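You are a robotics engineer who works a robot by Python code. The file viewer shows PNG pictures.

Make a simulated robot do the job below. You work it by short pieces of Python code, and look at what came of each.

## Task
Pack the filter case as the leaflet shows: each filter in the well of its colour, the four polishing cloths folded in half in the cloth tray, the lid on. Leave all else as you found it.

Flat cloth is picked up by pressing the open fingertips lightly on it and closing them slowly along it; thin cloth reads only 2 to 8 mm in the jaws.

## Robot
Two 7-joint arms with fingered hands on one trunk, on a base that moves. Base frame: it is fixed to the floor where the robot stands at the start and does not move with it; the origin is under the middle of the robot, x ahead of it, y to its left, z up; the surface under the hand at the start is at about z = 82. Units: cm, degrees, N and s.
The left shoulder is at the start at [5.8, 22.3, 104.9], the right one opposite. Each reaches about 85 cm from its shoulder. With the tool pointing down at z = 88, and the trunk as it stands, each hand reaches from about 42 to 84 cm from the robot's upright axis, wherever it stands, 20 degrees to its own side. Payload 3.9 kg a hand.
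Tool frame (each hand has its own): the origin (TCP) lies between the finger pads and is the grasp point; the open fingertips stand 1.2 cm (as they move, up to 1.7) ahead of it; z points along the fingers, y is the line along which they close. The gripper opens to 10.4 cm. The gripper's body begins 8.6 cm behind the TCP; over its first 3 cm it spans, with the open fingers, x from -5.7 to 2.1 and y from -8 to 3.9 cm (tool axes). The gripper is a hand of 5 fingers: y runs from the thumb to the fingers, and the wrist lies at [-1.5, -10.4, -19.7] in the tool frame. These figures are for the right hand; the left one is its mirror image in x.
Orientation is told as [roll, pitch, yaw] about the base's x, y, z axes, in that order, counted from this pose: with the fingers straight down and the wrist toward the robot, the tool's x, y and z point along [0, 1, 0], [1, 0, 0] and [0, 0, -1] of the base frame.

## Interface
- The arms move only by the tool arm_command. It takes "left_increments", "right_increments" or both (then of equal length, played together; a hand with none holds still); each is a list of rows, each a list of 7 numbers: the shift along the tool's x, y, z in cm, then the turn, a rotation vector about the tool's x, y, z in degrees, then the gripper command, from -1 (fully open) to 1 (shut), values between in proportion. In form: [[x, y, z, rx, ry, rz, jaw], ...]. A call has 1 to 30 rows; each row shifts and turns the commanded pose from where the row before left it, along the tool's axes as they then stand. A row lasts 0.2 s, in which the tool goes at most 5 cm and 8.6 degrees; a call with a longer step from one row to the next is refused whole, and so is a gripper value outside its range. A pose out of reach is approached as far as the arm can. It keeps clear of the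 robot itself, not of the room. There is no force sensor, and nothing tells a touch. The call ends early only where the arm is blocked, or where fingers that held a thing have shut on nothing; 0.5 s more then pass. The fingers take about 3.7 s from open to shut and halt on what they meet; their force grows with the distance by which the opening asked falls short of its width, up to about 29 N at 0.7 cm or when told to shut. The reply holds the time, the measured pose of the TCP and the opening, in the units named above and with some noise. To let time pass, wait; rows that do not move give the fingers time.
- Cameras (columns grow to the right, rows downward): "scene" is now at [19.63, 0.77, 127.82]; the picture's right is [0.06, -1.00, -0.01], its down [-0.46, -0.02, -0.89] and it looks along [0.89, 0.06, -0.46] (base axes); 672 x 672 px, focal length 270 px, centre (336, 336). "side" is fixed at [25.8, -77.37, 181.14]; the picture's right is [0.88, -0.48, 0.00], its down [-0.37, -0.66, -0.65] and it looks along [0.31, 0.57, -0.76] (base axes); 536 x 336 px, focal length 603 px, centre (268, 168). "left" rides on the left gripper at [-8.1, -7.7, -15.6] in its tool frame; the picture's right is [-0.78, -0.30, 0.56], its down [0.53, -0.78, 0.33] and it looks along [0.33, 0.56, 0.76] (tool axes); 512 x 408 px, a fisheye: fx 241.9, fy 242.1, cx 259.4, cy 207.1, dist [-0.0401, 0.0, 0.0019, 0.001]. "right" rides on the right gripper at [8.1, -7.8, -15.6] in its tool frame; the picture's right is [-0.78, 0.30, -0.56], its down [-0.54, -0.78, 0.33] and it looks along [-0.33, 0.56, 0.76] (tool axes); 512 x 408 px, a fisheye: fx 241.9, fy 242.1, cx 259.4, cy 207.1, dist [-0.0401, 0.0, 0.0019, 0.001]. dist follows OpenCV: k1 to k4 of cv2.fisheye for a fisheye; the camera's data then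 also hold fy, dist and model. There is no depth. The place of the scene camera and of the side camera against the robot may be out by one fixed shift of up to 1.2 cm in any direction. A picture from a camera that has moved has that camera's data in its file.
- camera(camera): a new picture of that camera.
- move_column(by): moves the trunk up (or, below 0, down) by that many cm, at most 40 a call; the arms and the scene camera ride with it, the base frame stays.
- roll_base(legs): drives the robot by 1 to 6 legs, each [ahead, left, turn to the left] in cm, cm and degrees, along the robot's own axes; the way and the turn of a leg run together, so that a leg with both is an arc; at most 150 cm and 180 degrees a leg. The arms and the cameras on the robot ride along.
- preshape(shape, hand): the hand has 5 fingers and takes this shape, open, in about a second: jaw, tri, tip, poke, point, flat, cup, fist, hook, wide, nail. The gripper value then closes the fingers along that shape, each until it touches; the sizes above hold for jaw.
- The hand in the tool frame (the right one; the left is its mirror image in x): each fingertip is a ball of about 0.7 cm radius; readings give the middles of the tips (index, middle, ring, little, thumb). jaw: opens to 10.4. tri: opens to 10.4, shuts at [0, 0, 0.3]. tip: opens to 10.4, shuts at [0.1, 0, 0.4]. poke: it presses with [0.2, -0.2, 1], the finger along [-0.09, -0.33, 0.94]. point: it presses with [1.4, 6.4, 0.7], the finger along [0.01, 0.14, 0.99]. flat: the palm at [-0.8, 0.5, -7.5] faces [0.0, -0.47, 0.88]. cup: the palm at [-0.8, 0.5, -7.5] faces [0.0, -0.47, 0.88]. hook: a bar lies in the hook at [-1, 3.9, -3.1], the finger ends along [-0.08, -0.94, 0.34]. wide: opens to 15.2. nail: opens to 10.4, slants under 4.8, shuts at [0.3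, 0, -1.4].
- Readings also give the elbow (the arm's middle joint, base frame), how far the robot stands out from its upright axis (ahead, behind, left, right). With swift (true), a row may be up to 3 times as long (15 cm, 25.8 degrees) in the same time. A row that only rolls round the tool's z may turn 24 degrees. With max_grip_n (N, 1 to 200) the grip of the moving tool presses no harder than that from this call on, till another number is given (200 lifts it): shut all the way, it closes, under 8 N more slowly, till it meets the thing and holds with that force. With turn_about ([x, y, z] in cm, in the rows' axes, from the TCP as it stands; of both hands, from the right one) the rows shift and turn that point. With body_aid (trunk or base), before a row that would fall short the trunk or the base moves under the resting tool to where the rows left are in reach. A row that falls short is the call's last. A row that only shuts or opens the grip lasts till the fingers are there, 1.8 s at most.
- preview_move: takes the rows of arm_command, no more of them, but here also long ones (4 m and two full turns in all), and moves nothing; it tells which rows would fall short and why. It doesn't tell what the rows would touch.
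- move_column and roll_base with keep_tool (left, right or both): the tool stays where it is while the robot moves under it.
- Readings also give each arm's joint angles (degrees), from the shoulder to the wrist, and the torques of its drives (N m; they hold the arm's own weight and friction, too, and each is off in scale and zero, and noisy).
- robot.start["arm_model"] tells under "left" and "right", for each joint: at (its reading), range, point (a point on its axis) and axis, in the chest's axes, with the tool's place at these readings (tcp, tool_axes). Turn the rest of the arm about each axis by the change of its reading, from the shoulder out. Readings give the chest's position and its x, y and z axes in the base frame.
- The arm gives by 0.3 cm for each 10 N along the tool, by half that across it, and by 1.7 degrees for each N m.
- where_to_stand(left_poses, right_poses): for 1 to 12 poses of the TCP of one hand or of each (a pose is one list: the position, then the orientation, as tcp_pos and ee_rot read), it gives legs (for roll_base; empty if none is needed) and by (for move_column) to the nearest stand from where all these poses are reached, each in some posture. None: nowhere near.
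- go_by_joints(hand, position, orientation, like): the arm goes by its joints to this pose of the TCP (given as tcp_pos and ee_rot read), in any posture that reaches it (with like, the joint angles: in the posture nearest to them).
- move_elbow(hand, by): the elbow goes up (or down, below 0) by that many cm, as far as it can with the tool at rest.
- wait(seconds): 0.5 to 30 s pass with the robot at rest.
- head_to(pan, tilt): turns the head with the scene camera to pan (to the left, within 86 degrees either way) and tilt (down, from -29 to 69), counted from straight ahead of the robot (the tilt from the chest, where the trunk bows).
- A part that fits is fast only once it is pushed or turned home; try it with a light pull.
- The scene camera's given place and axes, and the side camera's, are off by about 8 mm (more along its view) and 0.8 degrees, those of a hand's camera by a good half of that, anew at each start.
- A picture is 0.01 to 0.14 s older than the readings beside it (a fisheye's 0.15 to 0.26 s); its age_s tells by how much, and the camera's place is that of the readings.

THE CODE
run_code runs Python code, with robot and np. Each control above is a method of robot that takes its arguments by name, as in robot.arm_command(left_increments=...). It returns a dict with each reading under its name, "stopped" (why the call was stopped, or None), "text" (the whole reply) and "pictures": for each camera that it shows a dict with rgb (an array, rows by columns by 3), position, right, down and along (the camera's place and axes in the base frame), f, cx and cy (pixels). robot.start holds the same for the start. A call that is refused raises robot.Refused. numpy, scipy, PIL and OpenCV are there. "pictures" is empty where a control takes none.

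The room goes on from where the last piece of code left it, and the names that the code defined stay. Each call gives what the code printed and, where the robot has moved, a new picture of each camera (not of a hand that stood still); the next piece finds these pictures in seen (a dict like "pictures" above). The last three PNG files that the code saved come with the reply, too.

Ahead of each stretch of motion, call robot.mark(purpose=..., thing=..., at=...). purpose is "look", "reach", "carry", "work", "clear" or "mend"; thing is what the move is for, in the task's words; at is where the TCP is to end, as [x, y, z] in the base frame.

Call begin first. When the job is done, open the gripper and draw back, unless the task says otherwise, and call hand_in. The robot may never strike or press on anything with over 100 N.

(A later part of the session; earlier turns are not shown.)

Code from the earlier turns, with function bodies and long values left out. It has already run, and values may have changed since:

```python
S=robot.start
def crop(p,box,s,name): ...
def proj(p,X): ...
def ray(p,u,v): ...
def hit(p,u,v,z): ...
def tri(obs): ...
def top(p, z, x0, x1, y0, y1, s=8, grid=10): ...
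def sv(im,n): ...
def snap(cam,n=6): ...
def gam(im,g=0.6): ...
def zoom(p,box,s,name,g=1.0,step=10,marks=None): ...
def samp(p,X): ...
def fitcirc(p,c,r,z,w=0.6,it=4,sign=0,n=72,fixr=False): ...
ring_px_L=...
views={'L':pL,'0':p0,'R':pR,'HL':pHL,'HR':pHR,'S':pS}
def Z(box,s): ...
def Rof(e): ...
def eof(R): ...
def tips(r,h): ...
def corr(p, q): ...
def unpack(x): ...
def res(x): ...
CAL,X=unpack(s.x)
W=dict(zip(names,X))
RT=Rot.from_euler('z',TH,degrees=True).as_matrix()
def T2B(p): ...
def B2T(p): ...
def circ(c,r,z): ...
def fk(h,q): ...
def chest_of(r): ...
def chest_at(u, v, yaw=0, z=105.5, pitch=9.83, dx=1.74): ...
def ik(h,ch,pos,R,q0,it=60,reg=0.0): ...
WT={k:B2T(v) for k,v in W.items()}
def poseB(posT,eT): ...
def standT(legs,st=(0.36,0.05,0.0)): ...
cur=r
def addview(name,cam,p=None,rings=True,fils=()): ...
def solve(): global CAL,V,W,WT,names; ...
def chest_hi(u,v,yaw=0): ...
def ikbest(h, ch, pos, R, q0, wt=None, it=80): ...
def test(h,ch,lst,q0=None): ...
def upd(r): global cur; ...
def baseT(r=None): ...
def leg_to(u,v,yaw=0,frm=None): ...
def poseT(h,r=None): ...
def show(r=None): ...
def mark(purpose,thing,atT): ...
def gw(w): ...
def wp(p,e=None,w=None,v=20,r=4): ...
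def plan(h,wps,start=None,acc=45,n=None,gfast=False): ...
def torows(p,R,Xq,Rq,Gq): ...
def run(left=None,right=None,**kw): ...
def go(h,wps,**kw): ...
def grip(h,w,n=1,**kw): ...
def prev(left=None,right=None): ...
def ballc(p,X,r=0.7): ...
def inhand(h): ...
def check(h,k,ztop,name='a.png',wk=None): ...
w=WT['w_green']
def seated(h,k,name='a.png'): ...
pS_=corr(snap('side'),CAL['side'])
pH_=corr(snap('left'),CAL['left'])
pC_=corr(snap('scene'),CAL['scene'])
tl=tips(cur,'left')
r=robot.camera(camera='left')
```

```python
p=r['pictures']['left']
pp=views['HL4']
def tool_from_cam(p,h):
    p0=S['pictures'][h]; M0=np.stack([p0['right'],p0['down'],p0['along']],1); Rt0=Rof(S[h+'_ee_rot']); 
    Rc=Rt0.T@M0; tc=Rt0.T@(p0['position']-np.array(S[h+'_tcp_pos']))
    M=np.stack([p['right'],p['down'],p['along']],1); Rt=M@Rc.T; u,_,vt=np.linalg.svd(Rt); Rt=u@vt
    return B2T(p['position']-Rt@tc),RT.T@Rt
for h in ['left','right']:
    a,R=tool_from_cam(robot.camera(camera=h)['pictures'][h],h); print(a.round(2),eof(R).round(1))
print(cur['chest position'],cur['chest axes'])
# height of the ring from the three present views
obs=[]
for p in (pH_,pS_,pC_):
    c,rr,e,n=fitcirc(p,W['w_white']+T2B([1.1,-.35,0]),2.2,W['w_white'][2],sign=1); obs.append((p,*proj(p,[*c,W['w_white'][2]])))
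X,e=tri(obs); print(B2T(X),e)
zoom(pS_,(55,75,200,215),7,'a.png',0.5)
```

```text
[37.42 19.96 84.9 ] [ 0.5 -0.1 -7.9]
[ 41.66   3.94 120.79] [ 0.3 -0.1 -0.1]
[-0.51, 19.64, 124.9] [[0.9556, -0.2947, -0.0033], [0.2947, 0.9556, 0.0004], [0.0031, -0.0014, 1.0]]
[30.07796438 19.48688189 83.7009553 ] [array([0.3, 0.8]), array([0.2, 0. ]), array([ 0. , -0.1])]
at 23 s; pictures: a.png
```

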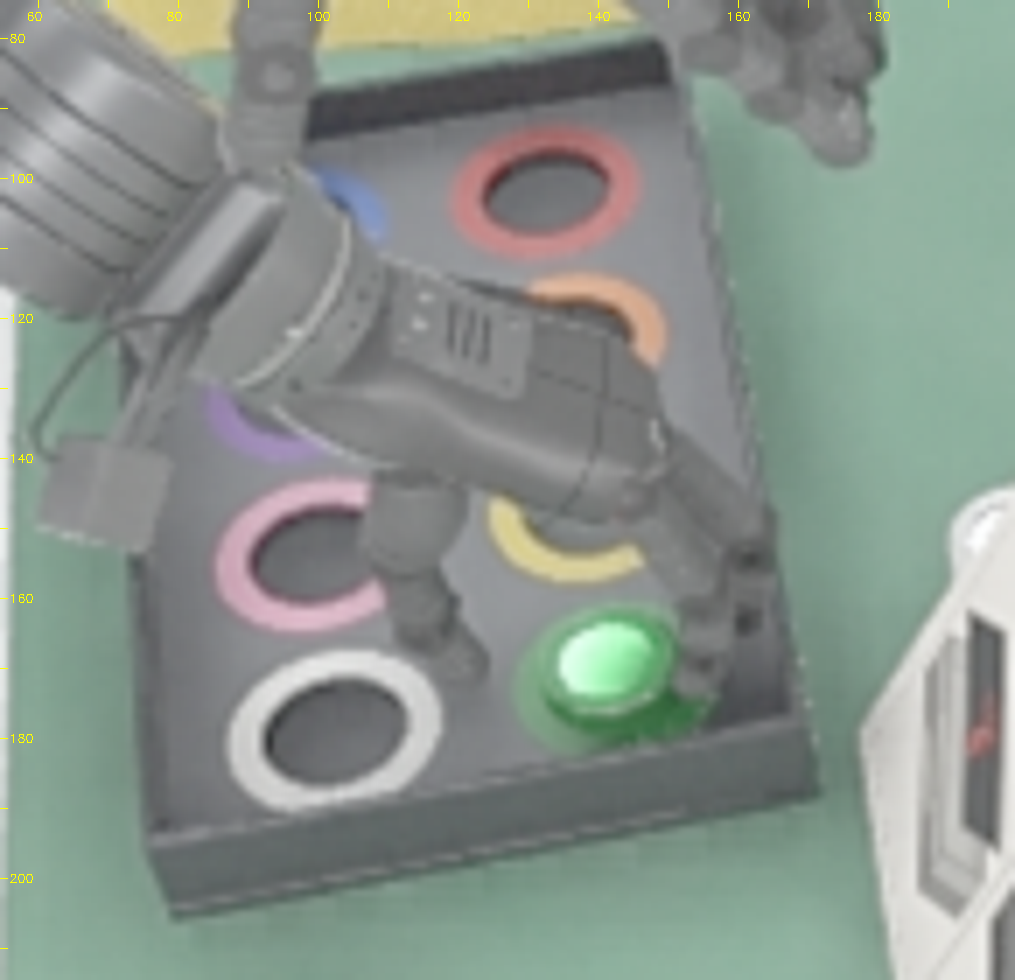

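```python
# knuckle places, for clearance
zs=Z((100,125),11); zh=Z((180,140),6)
tp,Rt=tool_from_cam(pH_ if False else robot.camera(camera='left')['pictures']['left'],'left')
for nm,a,b in [('idxDIP',zs(612,492),zh(418,362)),('idxPIP',zs(600,410),zh(318,245)),('thumbIP',zs(165,425),zh(555,945))]:
    X,e=tri([(pS_,*a),(pH_,*b)]); print(nm,(Rt.T@(B2T(X)-tp)).round(2),e)
mark('clear','green filter',[46,62,97])
rows=plan('left',[wp(tp+[-.1,0,2.0],Rt,v=5,r=0),wp(tp+[0,0,9],v=15,r=5),wp([46,62,97],[0,0,-10],w=5.8)],start=(tp,Rt))
run(left=rows); show()
def wells(cam='scene',skip=()):
    p=corr(snap(cam,4),CAL[cam]); A=[];B=[]
    for k in WELL0:
        if k in skip: continue
        X=W['w_'+k]
        try: c,rr,e,n=fitcirc(p,X,3.1,X[2],w=.4,it=4)
        except Exception: continue
        if n>45 and e<.045 and abs(rr-3.1)<.12: A.append(WELL0[k][:2]);B.append(B2T([*c,0])[:2])
    A=np.array(A);B=np.array(B); a=A-A.mean(0); b=B-B.mean(0)
    th=np.arctan2((a[:,0]*b[:,1]-a[:,1]*b[:,0]).sum(),(a*b).sum()); R2=np.array([[np.cos(th),-np.sin(th)],[np.sin(th),np.cos(th)]]); t=B.mean(0)-R2@A.mean(0)
    c0=np.mean([WELL0[k][:2] for k in WELL0],0)
    print(cam,'n',len(A),'case yaw %.2f'%np.degrees(th),'centre',(R2@c0+t).round(2),'res',np.abs(A@R2.T+t-B).max().round(2))
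    return R2,t
def setwells(R2,t):
    for k in WELL0: WT['w_'+k]=np.r_[R2@WELL0[k][:2]+t,WELL0[k][2]]; W['w_'+k]=T2B(WT['w_'+k])
WELL0={k:WT['w_'+k].copy() for k in ring_px_L}
th=np.radians(2.1); R2=np.array([[np.cos(th),-np.sin(th)],[np.sin(th),np.cos(th)]]); setwells(R2,WELL0['white'][:2]+[1.06,-.33]-R2@WELL0['white'][:2])
wells('side'); setwells(*wells('scene'))
zoom(corr(snap('scene'),CAL['scene']),(210,330,400,450),6,'a.png',0.7);
```

```text
idxDIP [-1.13  4.05 -0.95] [array([ 0.2, -1. ]), array([2.6, 0.1])]
idxPIP [-1.63  4.23 -3.74] [array([ 0.1, -0.6]), array([ 1.6, -0. ])]
thumbIP [-0.86 -4.09 -2.73] [array([-0.3,  0.7]), array([-2.5, -0.4])]
t 27.5 base [-3.24 18.71 -0.1 ] chest z 124.88
  left [46.04 62.03 96.7 ] [-0.4  0.1 -9.6] w 5.78 tri q [30.0, 66.1, -26.0, 93.8, 67.1, -60.1, 4.8] elb [  6.  71. 114.]
  right [ 41.67   4.13 120.79] [ 0.2 -0.1 -0. ] w 10.37 jaw q [99.5, 43.0, -70.5, 115.1, -108.4, 97.8, -112.5] elb [ 23. -25. 130.]
side n 6 case yaw 2.06 centre [33.84 30.59] res 0.03
scene n 8 case yaw 2.06 centre [33.85 30.6 ] res 0.02
at 28 s; pictures: scene, left, side, a.png
```

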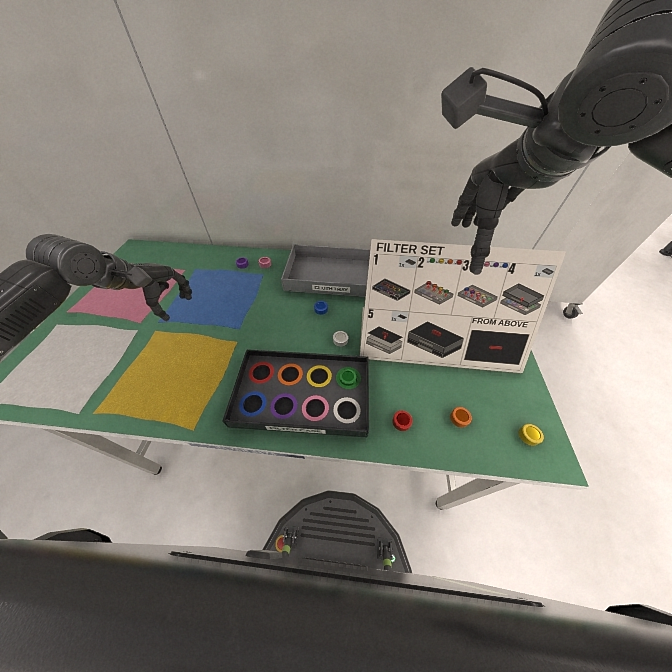

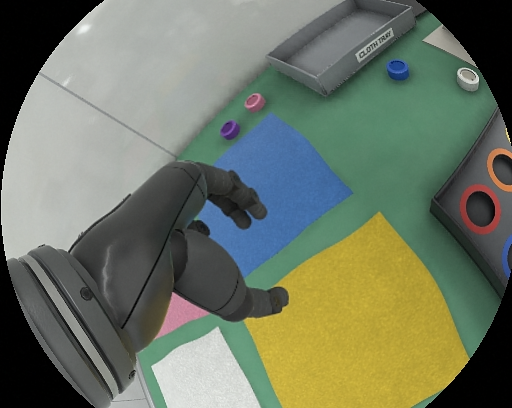

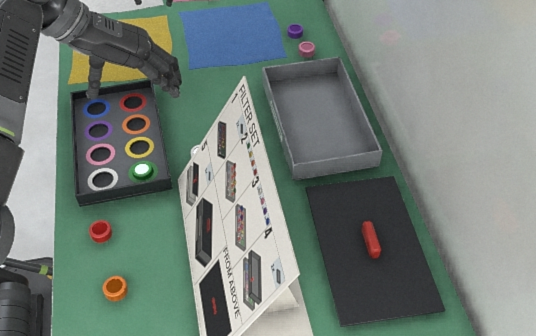

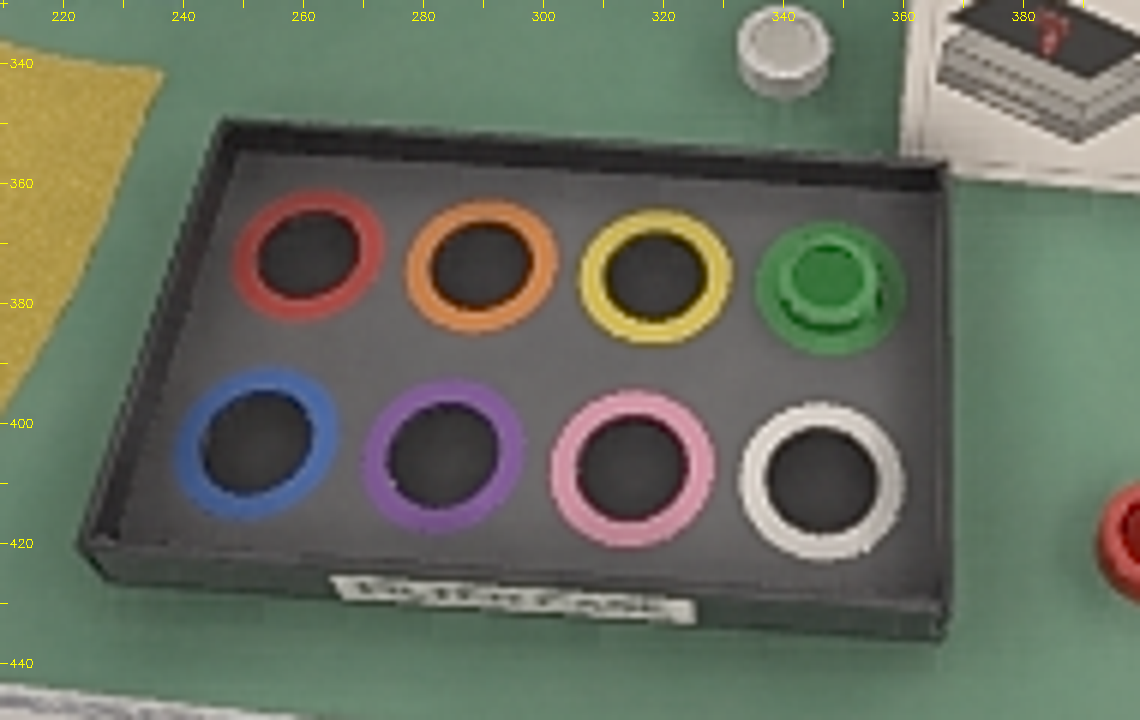

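```python
def chestT():
    p,R=chest_of(cur); return B2T(p),RT.T@R
ch=chestT(); qR=np.array(cur['right_joint angles']); qL=np.array(cur['left_joint angles'])
f=WT['f_yellow']
qs=[30,60,-50,105,25,-65,40]
for tgt,e in [([f[0],f[1],95],[0,0,0]),([f[0],f[1],95],[0,0,-20]),([f[0],f[1],105],[0,0,0])]:
    q,err,mg,pts=ikbest('right',ch,tgt,Rof(e),qs); print(tgt,e,q.round(0),err.round(2),pts[3].round(0))
    for t in np.linspace(0,1,9):
        qq=qR+(q-qR)*t; p,R,pts,_=fk('right',qq); print('   ',(ch[1]@p+ch[0]).round(0),'wr',(ch[1]@pts[5]+ch[0]).round(0),'z',(ch[1]@R)[:,2].round(2))
test('right',ch,[('fy',WT['f_yellow'],[0,0,0]),('wy',WT['w_yellow'],[0,0,50]),('fo',WT['f_orange'],[0,0,20]),('wo',WT['w_orange'],[0,0,50]),('fr',WT['f_red'],[0,0,30]),('wr',WT['w_red'],[0,0,47])],q0=qs)
test('right',ch,[('fy',WT['f_yellow'],[0,0,20]),('wy',WT['w_yellow'],[0,0,50]),('fo',WT['f_orange'],[0,0,40]),('wo',WT['w_orange'],[0,0,50]),('fr',WT['f_red'],[0,0,45]),('wr',WT['w_red'],[0,0,47])],q0=qR)
rows=plan('right',[wp([f[0],f[1],84],[0,0,20])]); prev(right=rows)
```

```text
[np.float64(28.926090290558232), np.float64(-21.127292085666998), 95] [0, 0, 0] [ 33. 102. -63. 131.  41. -35.  60.] 0.0 [ -4. -36. 130.]
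    [ 41.   4. 121.] wr [ 31.   3. 141.] z [ 0.01  0.   -1.  ]
    [ 37.   9. 117.] wr [ 32.  -2. 136.] z [-0.28  0.53 -0.8 ]
    [ 34.  12. 118.] wr [ 33.  -6. 131.] z [-0.31  0.9  -0.31]
    [ 34.  12. 120.] wr [ 32.  -9. 127.] z [0.03 0.98 0.18]
    [ 38.   8. 121.] wr [ 30. -13. 123.] z [0.56 0.76 0.32]
    [ 42.   1. 117.] wr [ 28. -16. 120.] z [0.92 0.38 0.04]
    [ 43.  -7. 110.] wr [ 25. -19. 117.] z [ 0.88  0.04 -0.47]
    [ 38. -15. 101.] wr [ 22. -21. 116.] z [ 0.49 -0.09 -0.87]
    [ 29. -21.  95.] wr [ 18. -23. 115.] z [-0.  0. -1.]
[np.float64(28.926090290558232), np.float64(-21.127292085666998), 95] [0, 0, -20] [ 20.  98. -49. 135.  32. -54.  86.] 0.0 [ -2. -36. 129.]
    [ 41.   4. 121.] wr [ 31.   3. 141.] z [ 0.01  0.   -1.  ]
    [ 37.  10. 117.] wr [ 32.  -1. 136.] z [-0.25  0.59 -0.77]
    [ 35.  14. 119.] wr [ 32.  -5. 131.] z [-0.24  0.95 -0.21]
    [ 36.  13. 122.] wr [ 31.  -9. 127.] z [0.16 0.95 0.28]
    [ 40.   8. 122.] wr [ 29. -12. 123.] z [0.69 0.64 0.35]
    [ 44.   1. 117.] wr [ 27. -14. 119.] z [ 0.97  0.23 -0.03]
    [ 43.  -7. 110.] wr [ 24. -16. 117.] z [ 0.83 -0.04 -0.56]
    [ 38. -15. 101.] wr [ 21. -18. 116.] z [ 0.41 -0.09 -0.91]
    [ 29. -21.  95.] wr [ 19. -19. 115.] z [-0.  0. -1.]
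[np.float64(28.926090290558232), np.float64(-21.127292085666998), 105] [0, 0, 0] [ 74. 105. -77. 134.  70. -54.  37.] 0.0 [ -9. -36. 127.]
    [ 41.   4. 121.] wr [ 31.   3. 141.] z [ 0.01  0.   -1.  ]
    [ 36.  10. 119.] wr [ 31.  -2. 138.] z [-0.28  0.52 -0.81]
    [ 32.  13. 123.] wr [ 31.  -6. 136.] z [-0.35  0.89 -0.28]
    [ 33.  13. 130.] wr [ 30.  -9. 133.] z [-0.05  0.95  0.3 ]
    [ 39.   7. 134.] wr [ 29. -13. 131.] z [0.49 0.66 0.56]
    [ 44.  -2. 132.] wr [ 27. -16. 129.] z [0.93 0.2  0.32]
    [ 45. -12. 124.] wr [ 24. -19. 127.] z [ 0.95 -0.17 -0.26]
    [ 40. -19. 113.] wr [ 21. -21. 126.] z [ 0.55 -0.24 -0.8 ]
    [ 29. -21. 105.] wr [ 18. -23. 125.] z [-0.  0. -1.]
r fy [ 29. -21.  84.] [0, 0, 0] err 0.00 [ 17.  89. -62. 119.  15. -31.  77.] mg 25.0 elb [ -1. -36. 123.] wr [ 18. -23. 104.]
r wy [38. 27. 84.] [0, 0, 50] err 0.00 [ 58.  16. -89.  93.  37. -52.  36.] mg 39.0 elb [ 25. -11. 108.] wr [ 33.  18. 103.]
r fo [31. -6. 84.] [0, 0, 20] err 0.00 [ 46.  72. -86. 124.  21. -42.  60.] mg 20.0 elb [  6. -34. 117.] wr [ 22. -11. 104.]
r wo [38. 34. 84.] [0, 0, 50] err 0.00 [ 58.   4. -90.  83.  36. -53.  39.] mg 27.0 elb [ 26.  -4. 108.] wr [ 32.  25. 103.]
r fr [29.  7. 84.] [0, 0, 30] err 0.00 [ 45.  53. -87. 127.  17. -58.  59.] mg 17.0 elb [ 13. -28. 110.] wr [ 21.   0. 104.]
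r wr [38. 42. 84.] [0, 0, 47] err 0.00 [ 58. -10. -90.  69.  34. -54.  42.] mg 13.0 elb [ 25.   4. 108.] wr [ 32.  33. 103.]
r fy [ 29. -21.  84.] [0, 0, 20] err 0.00 [  58.   90. -102.  114. -137.   15. -146.] mg 26.0 elb [ -1. -36. 124.] wr [ 20. -26. 104.]
r wy [38. 27. 84.] [0, 0, 50] err 0.00 [  70.   15. -105.   93. -140.   44. -130.] mg 24.0 elb [ 28. -10. 113.] wr [ 33.  18. 103.]
r fo [31. -6. 84.] [0, 0, 40] err 0.00 [  66.   73. -107.  119. -139.   25. -149.] mg 23.0 elb [  8. -34. 120.] wr [ 24. -14. 104.]
r wo [38. 34. 84.] [0, 0, 50] err 0.00 [  70.    3. -105.   83. -139.   45. -128.] mg 25.0 elb [ 28.  -3. 113.] wr [ 32.  25. 103.]
r fr [29.  7. 84.] [0, 0, 45] err 0.00 [  51.   55.  -91.  125. -152.   46. -138.] mg 12.0 elb [ 13. -29. 112.] wr [ 23.  -2. 104.]
r wr [38. 42. 84.] [0, 0, 47] err 0.00 [  69.  -11. -105.   69. -137.   46. -126.] mg 12.0 elb [ 27.   5. 113.] wr [ 32.  33. 103.]
every row is in reach
right fingertips at the last pose, as now bent (base frame): [[27.1, -27.9, 83.8], [27.3, -29.6, 83.7], [27.3, -31.3, 84.1], [27.2, -32.8, 86.0], [15.4, -29.1, 83.8]]
at 28 s; pictures: scene, side
```

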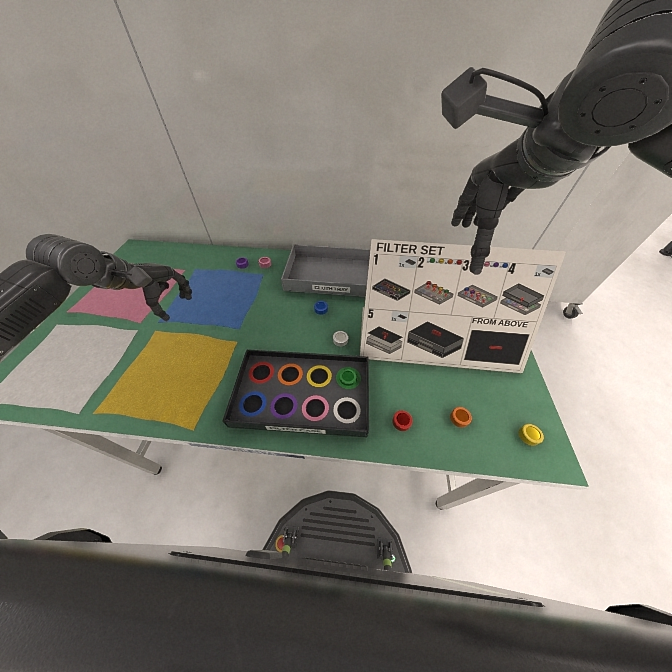

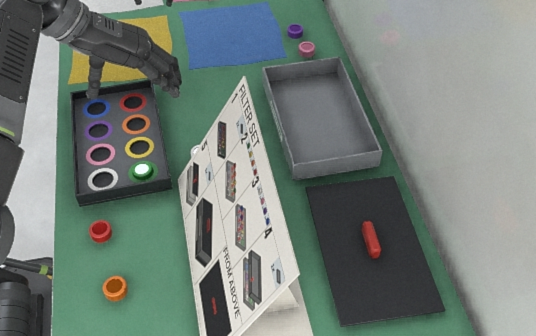

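```python
f=WT['f_yellow']
mark('reach','yellow filter',[f[0],f[1],83.75])
upd(robot.preshape(shape='tri',hand='right'))
pb=poseB([f[0],f[1],95],[0,0,0])
upd(robot.go_by_joints(hand='right',position=[float(a) for a in pb[:3]],orientation=[float(a) for a in pb[3:]],like=[30,100,-60,131,38,-36,60])); show()
def locf(h,k,z=84.05):
    p=corr(snap(h,4),CAL[h]); X=W['f_'+k]
    c,rr,e,n=fitcirc(p,X,1.48,z,w=.35); c2,r2,e2,n2=fitcirc(p,c,2.03,z-.15,w=.25)
    print(' ',k,'d',B2T([*(c-X[:2]),0])[:2].round(2),round(rr,2),round(e,3),n,'outer',B2T([*(c2-X[:2]),0])[:2].round(2),round(r2,2),round(e2,3))
    return p,B2T([*c,z])
p,c=locf('right','yellow'); locf('right','orange');
```

```text
t 33.3 base [-3.24 18.71 -0.1 ] chest z 124.85
  left [45.92 61.92 96.84] [-0.3  0.1 -9.6] w 5.78 tri q [30.1, 66.1, -26.0, 93.8, 67.1, -60.2, 4.8] elb [  6.  71. 114.]
  right [ 28.97 -21.09  94.96] [ 0.1  0.  -0.1] w 10.21 tri q [30.3, 102.3, -60.6, 130.9, 40.6, -34.7, 61.5] elb [ -4. -36. 130.]
  yellow d [ 0.15 -0.14] 1.47 0.013 72 outer [ 0.13 -0.18] 2.1 0.021
  orange d [ 0.12 -0.13] 1.46 0.018 72 outer [ 0.11 -0.18] 2.1 0.017
at 33 s; pictures: scene, right, side
```

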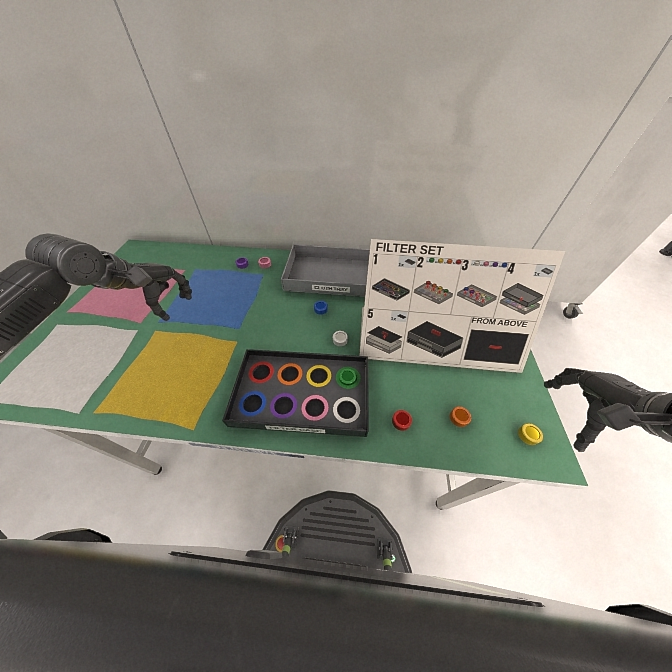

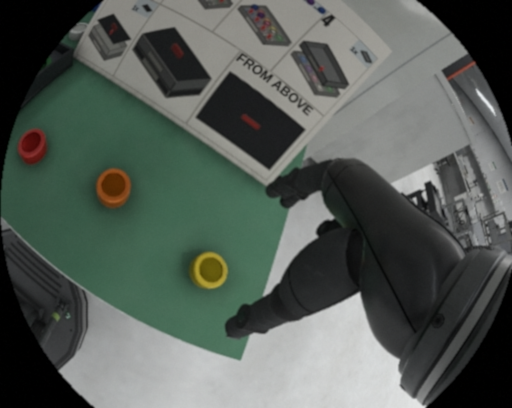

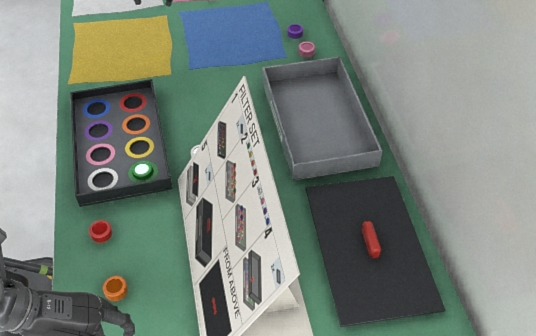

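```python
ZG=83.75
def pick(h,k,f,yaw,via=(),w=5.8):
    mark('reach',k+' filter',[f[0],f[1],ZG])
    go(h,list(via)+[wp([f[0],f[1],ZG+3.2],[0,0,yaw],w=w,r=1.5),wp([f[0],f[1],ZG],v=7)])
    if cur['stopped']: return False
    grip(h,0,1,max_grip_n=10); p,R=poseT(h)
    print(' gripped',k,p.round(2),cur[h+'_width'],np.array(cur[h+'_fingertips'])[[0,1,4]].tolist(),inhand(h).round(2))
    return 3.2<cur[h+'_width']<4.2
def carry(h,k,yaw,via=()):
    p,R=poseT(h); w=WT['w_'+k]; mark('carry',k+' filter',[w[0],w[1],85.1])
    go(h,[wp([p[0],p[1],89.7],w=0,v=14,r=2.5)]+list(via)+[wp([w[0],w[1],89.7],[0,0,yaw],r=2.5),wp([w[0],w[1],86.2],v=10)]); show()
    return check(h,k,poseT(h)[0][2]+0.3)
f=WT['f_yellow']+[.1,-.1,0]
if pick('right','yellow',f,0): carry('right','yellow',50)
```

```text
gripped yellow [ 29.02 -21.3   83.79] 3.63 [[0.89, 2.37, 0.37], [-0.91, 2.44, 0.34], [0.03, -2.71, 0.28]] [-0.09 -0.06]
t 41.7 base [-3.24 18.71 -0.1 ] chest z 124.85
  left [46.04 62.01 96.74] [-0.4  0.1 -9.6] w 5.78 tri q [30.2, 66.1, -26.1, 94.0, 67.0, -60.3, 5.0] elb [  6.  71. 114.]
  right [38.   27.08 86.03] [ 0.2  0.2 50. ] w 3.53 tri q [50.5, 16.0, -76.6, 96.4, 36.1, -60.9, 28.1] elb [ 23. -11. 105.]
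  ring red [ 0.1  -0.24] 3.12 0.015 72
  ring orange [ 0.09 -0.24] 3.13 0.014 72
  ring yellow [ 0.1  -0.31] 3.15 0.016 59
  ring blue [ 0.05 -0.24] 3.11 0.011 72
  ring purple [ 0.05 -0.24] 3.11 0.009 72
  ring pink [ 0.04 -0.3 ] 3.13 0.006 72
  ring white [ 0.04 -0.37] 3.14 0.007 55
  filter-tcp [-0.04 -0.04] 1.45 0.014 72 outer [-0.03 -0.11] 2.11 0.021 tips [-0.09 -0.06] tcp-well [-0.19 -0.02  2.33]
at 42 s; pictures: scene, right, side, a.png
```

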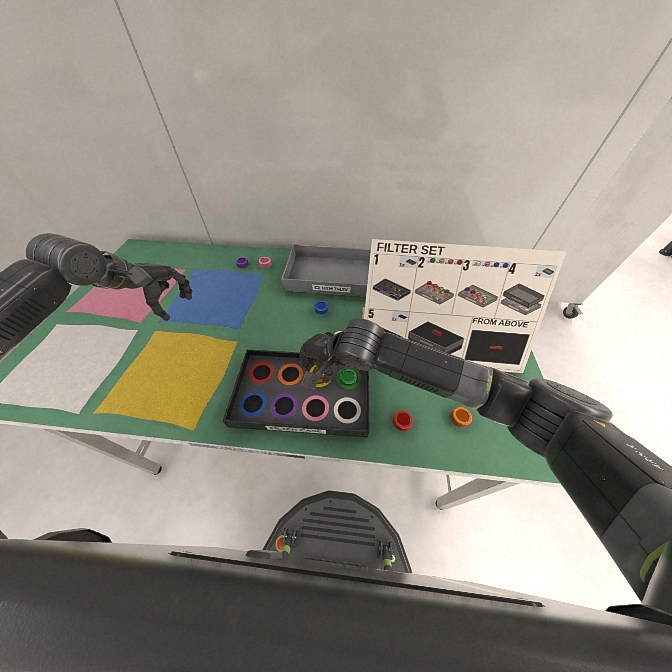

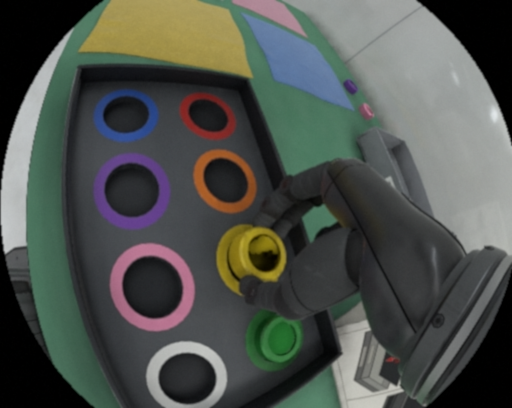

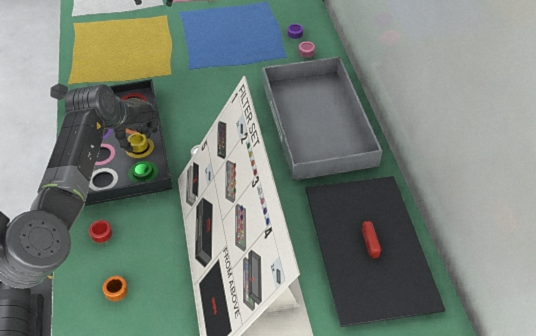

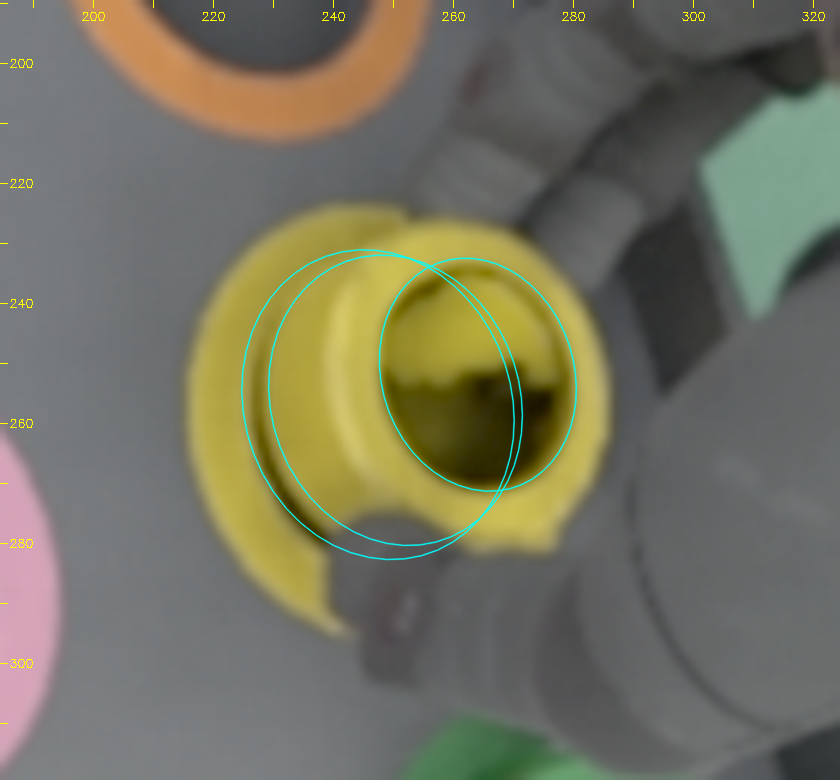

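```python
def insert(h,k,off,z=85.1):
    w=WT['w_'+k]; p,R=poseT(h)
    go(h,[wp([w[0]+off[0],w[1]+off[1],z+.55],v=4,r=.3),wp([w[0]+off[0],w[1]+off[1],z],v=3)]); print(' in',(poseT(h)[0]-w).round(2))
    mark('clear',k+' filter',[w[0],w[1],90])
    grip(h,4.6,1); print(' open',(poseT(h)[0]-w).round(2),cur[h+'_width'])
    seated(h,k)
insert('right','yellow',[.09,-.23])
```

```text
in [ 0.06 -0.18  1.37]
 open [ 0.07 -0.2   1.37] 4.55
  seated? yellow [ 0.16 -0.25] 1.47 0.015 72
at 44 s; pictures: scene, right, side, a.png
```

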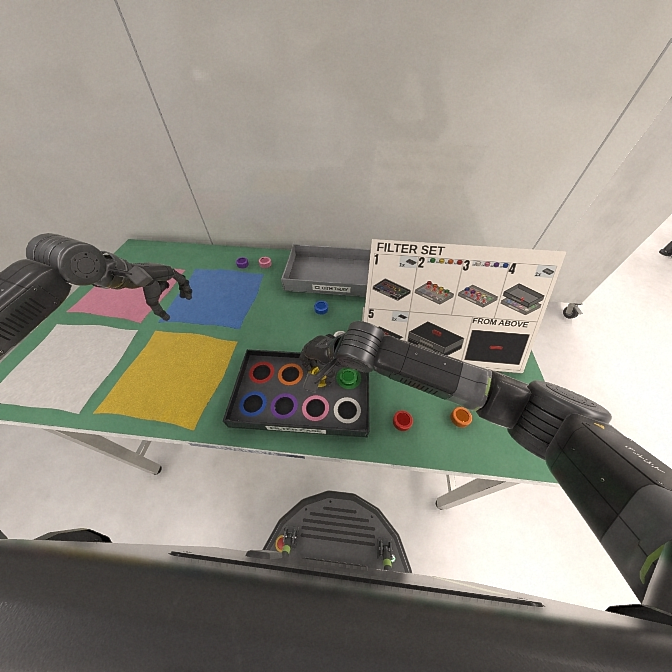

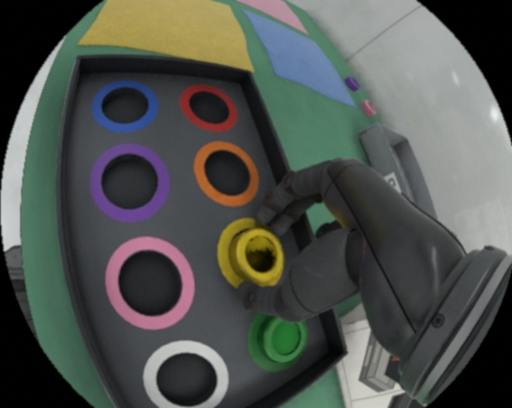

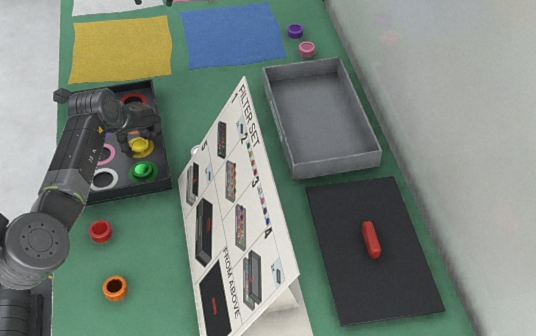

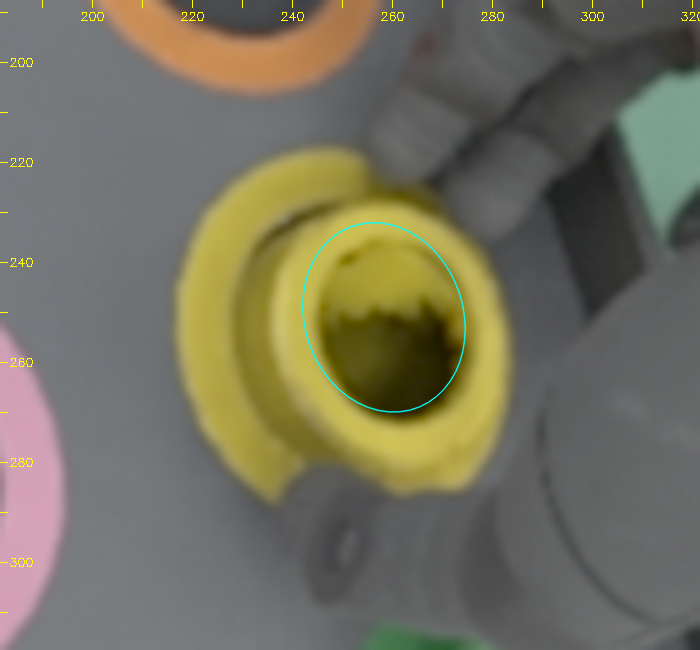

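```python
def up(h,dz=5.0,w=None):
    p,R=poseT(h); return [wp(p+[0,0,1.5],v=8,r=0),wp(p+[0,0,dz],v=16,r=2.5)]
f=WT['f_orange']+[.08,-.12,0]
if pick('right','orange',f,22,via=up('right')+[wp([f[0],f[1],90],[0,0,22],w=5.8,r=2)]):
    WT['w_orange']+=[.05,-.2,0]; carry('right','orange',50); WT['w_orange']-=[.05,-.2,0]
```

```text
gripped orange [31.59 -6.63 83.84] 3.53 [[0.93, 2.24, 0.36], [-0.78, 2.27, 0.42], [-0.02, -2.71, 0.3]] [ 0.03 -0.17]
t 54.1 base [-3.24 18.71 -0.1 ] chest z 124.92
  left [46.05 62.02 96.74] [-0.4  0.1 -9.6] w 5.78 tri q [30.1, 66.1, -26.1, 94.0, 66.9, -60.3, 5.1] elb [  6.  71. 114.]
  right [38.03 34.16 86.29] [ 0.2  0.  49.6] w 3.53 tri q [50.9, 4.0, -76.7, 86.5, 32.8, -62.3, 29.7] elb [ 23.  -4. 104.]
  ring red [-0.01 -0.19] 3.12 0.012 72
  ring orange [-0.01 -0.23] 3.13 0.018 62
  ring yellow [-0.01 -0.32] 3.14 0.013 56
  ring blue [-0.06 -0.2 ] 3.11 0.009 72
  ring purple [-0.07 -0.24] 3.12 0.008 72
  ring pink [-0.07 -0.32] 3.14 0.008 57
  filter-tcp [-0.12 -0.03] 1.46 0.011 72 outer [-0.11 -0.08] 2.09 0.015 tips [ 0.03 -0.18] tcp-well [ 0.06 -0.02  2.58]
at 54 s; pictures: scene, right, side, a.png
```

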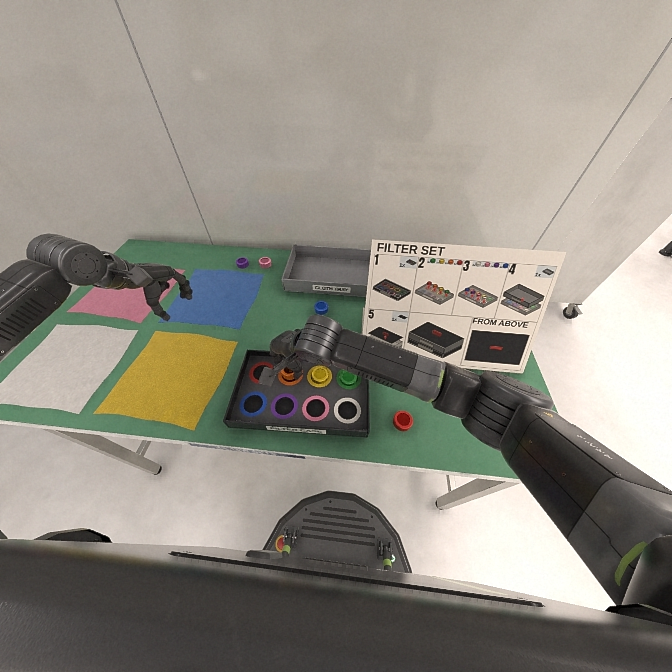

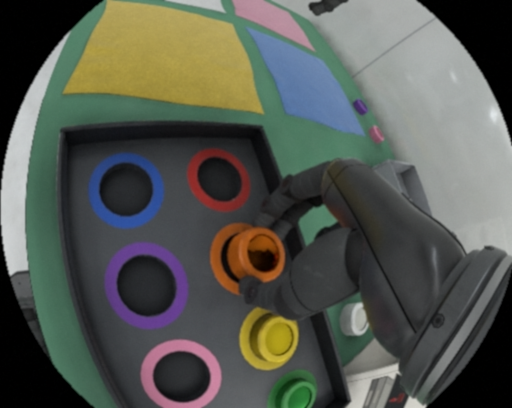

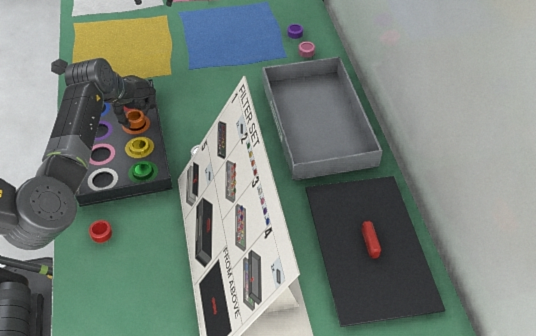

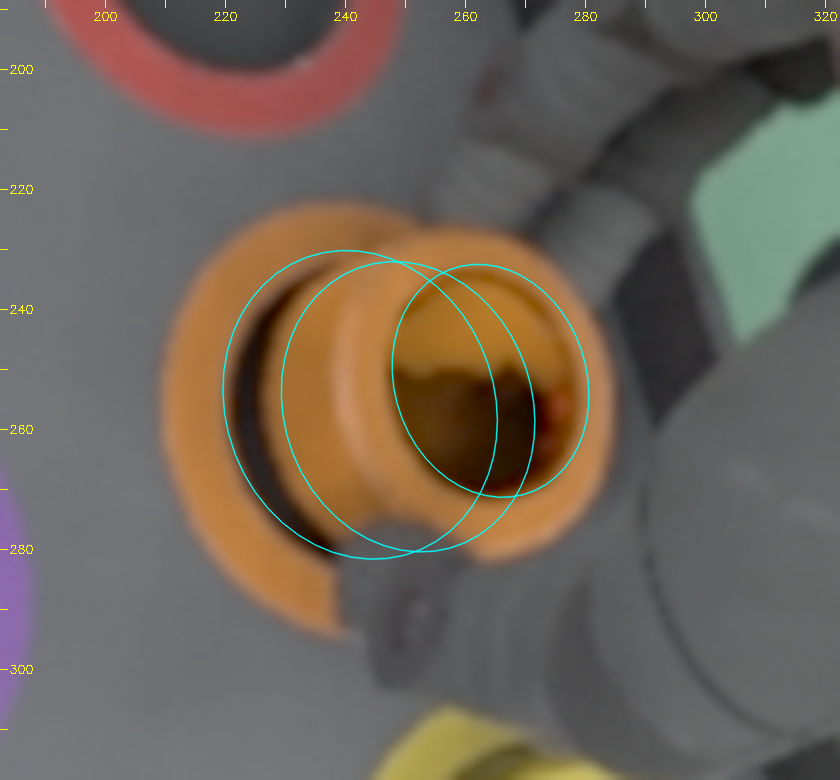

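```python
insert('right','orange',[.09,-.19])
```

```text
in [ 0.1  -0.24  1.4 ]
 open [ 0.1  -0.24  1.39] 4.53
  seated? orange [ 0.09 -0.24] 1.47 0.011 72
at 57 s; pictures: scene, right, side, a.png
```

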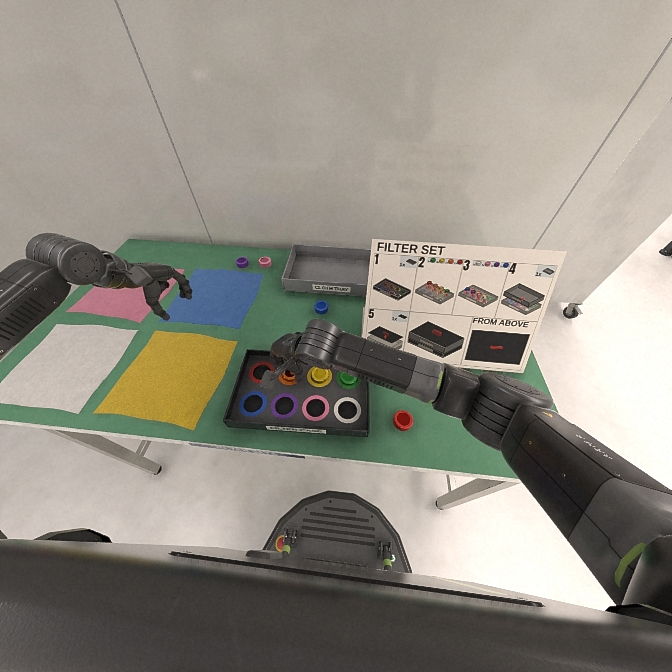

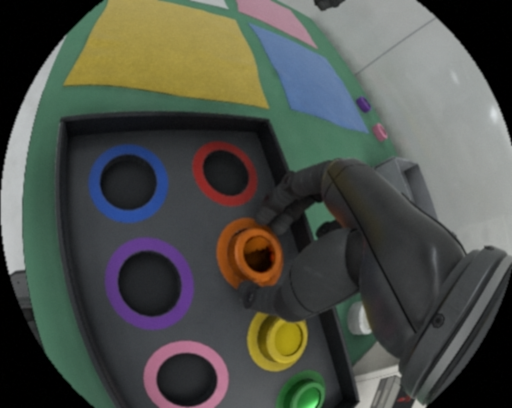

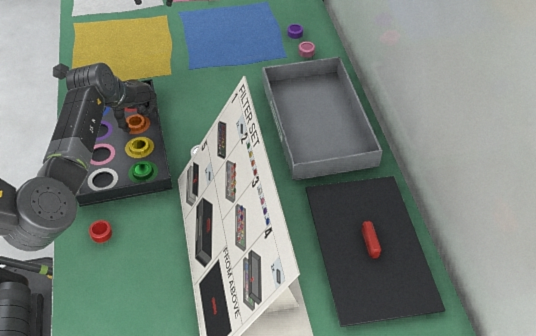

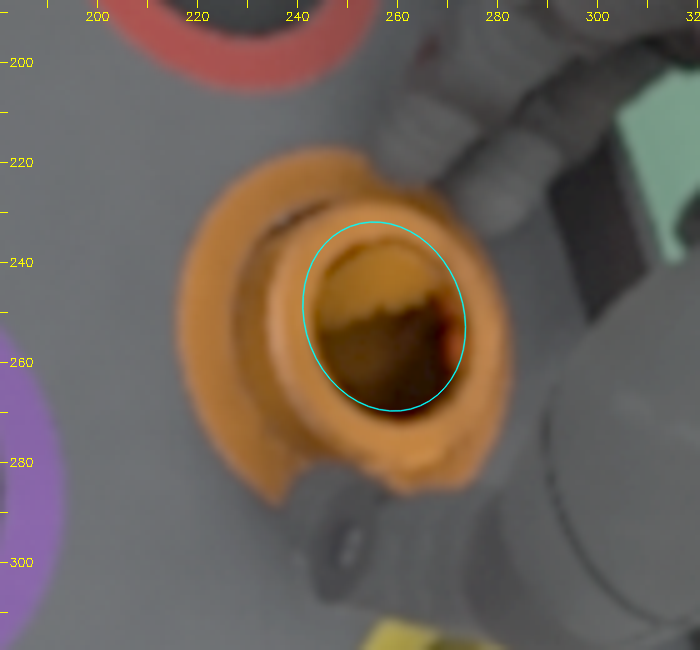

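```python
f=WT['f_red']+[.03,-.12,0]
if pick('right','red',f,25,via=up('right')+[wp([f[0],f[1],90],[0,0,25],w=5.8,r=2)]):
    WT['w_red']+=[.05,-.17,0]; carry('right','red',47); WT['w_red']-=[.05,-.17,0]
```

```text
gripped red [29.21  6.66 83.75] 3.56 [[0.76, 2.4, 0.39], [-0.84, 2.32, 0.43], [0.17, -2.74, 0.3]] [ 0.08 -0.12]
t 65.9 base [-3.24 18.71 -0.1 ] chest z 124.84
  left [46.05 62.02 96.75] [-0.4  0.1 -9.6] w 5.78 tri q [30.2, 66.1, -26.1, 94.1, 66.8, -60.4, 5.2] elb [  6.  71. 114.]
  right [37.74 41.6  86.17] [-0.1  0.3 47. ] w 3.4 tri q [59.6, -8.5, -87.9, 72.7, 35.6, -57.8, 41.8] elb [ 25.   3. 109.]
  ring red [ 0.04 -0.17] 3.12 0.027 63
  ring orange [ 0.03 -0.2 ] 3.12 0.014 55
  ring yellow [ 0.04 -0.2 ] 3.08 0.019 48
  ring blue [ 0.   -0.17] 3.11 0.007 72
  ring purple [ 0.   -0.21] 3.12 0.011 55
  filter-tcp [-0.02 -0.06] 1.46 0.011 68 outer [-0.03 -0.12] 2.09 0.02 tips [ 0.03 -0.11] tcp-well [0.03 0.07 2.46]
at 66 s; pictures: scene, right, side, a.png
```

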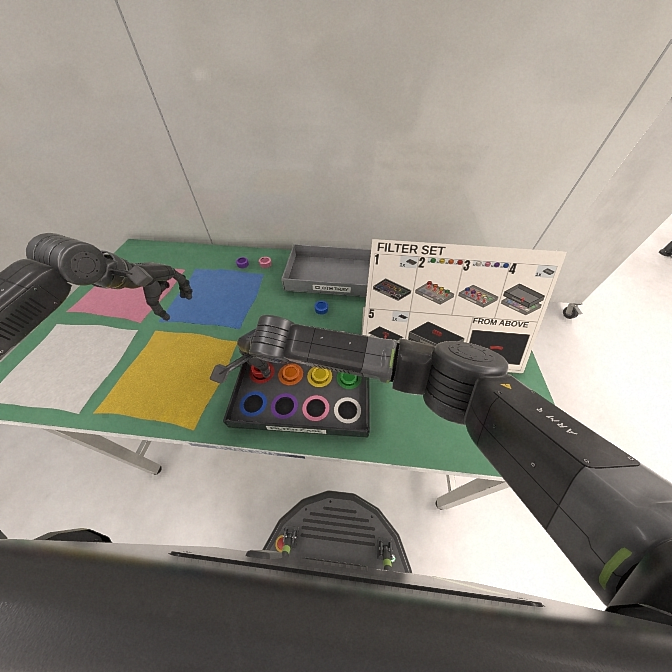

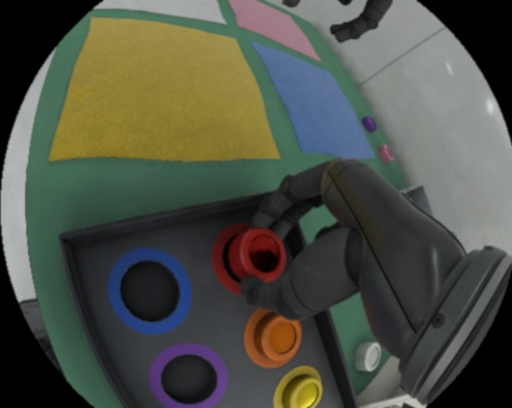

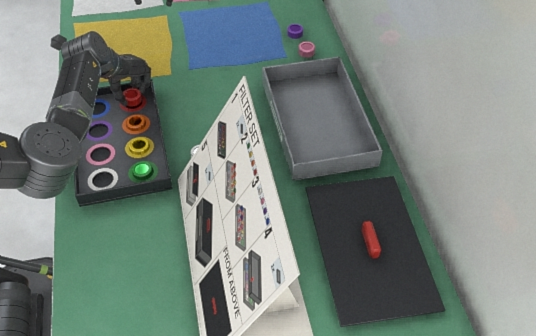

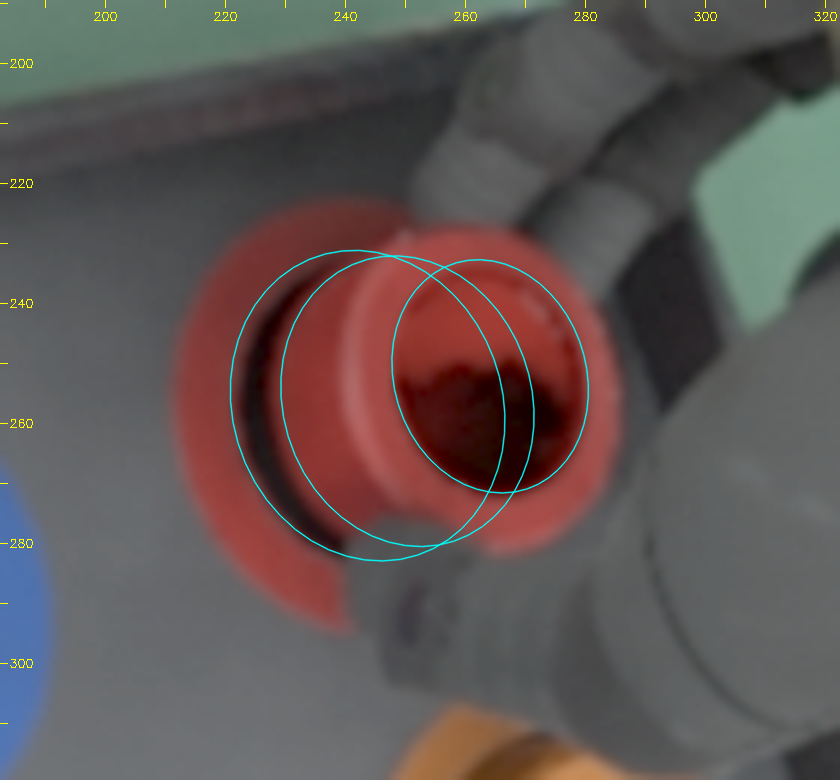

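```python
def insert(h,k,off,z=85.1,wo=4.6):
    w=WT['w_'+k]; p,R=poseT(h)
    go(h,[wp([w[0]+off[0],w[1]+off[1],z+.55],v=4,r=.3),wp([w[0]+off[0],w[1]+off[1],z],v=3)]); print(' in',(poseT(h)[0]-w).round(2))
    mark('clear',k+' filter',[w[0],w[1],90])
    grip(h,wo,1); print(' open',(poseT(h)[0]-w).round(2),cur[h+'_width'])
    seated(h,k)
insert('right','red',[.05,-.11],z=85.15,wo=4.35)
wells('side');
```

```text
in [-0.02 -0.14  1.45]
 open [-0.01 -0.15  1.47] 4.21
  seated? red [-0.01 -0.18] 1.48 0.01 70
side n 4 case yaw 2.10 centre [33.84 30.59] res 0.01
at 68 s; pictures: scene, right, side, a.png
```

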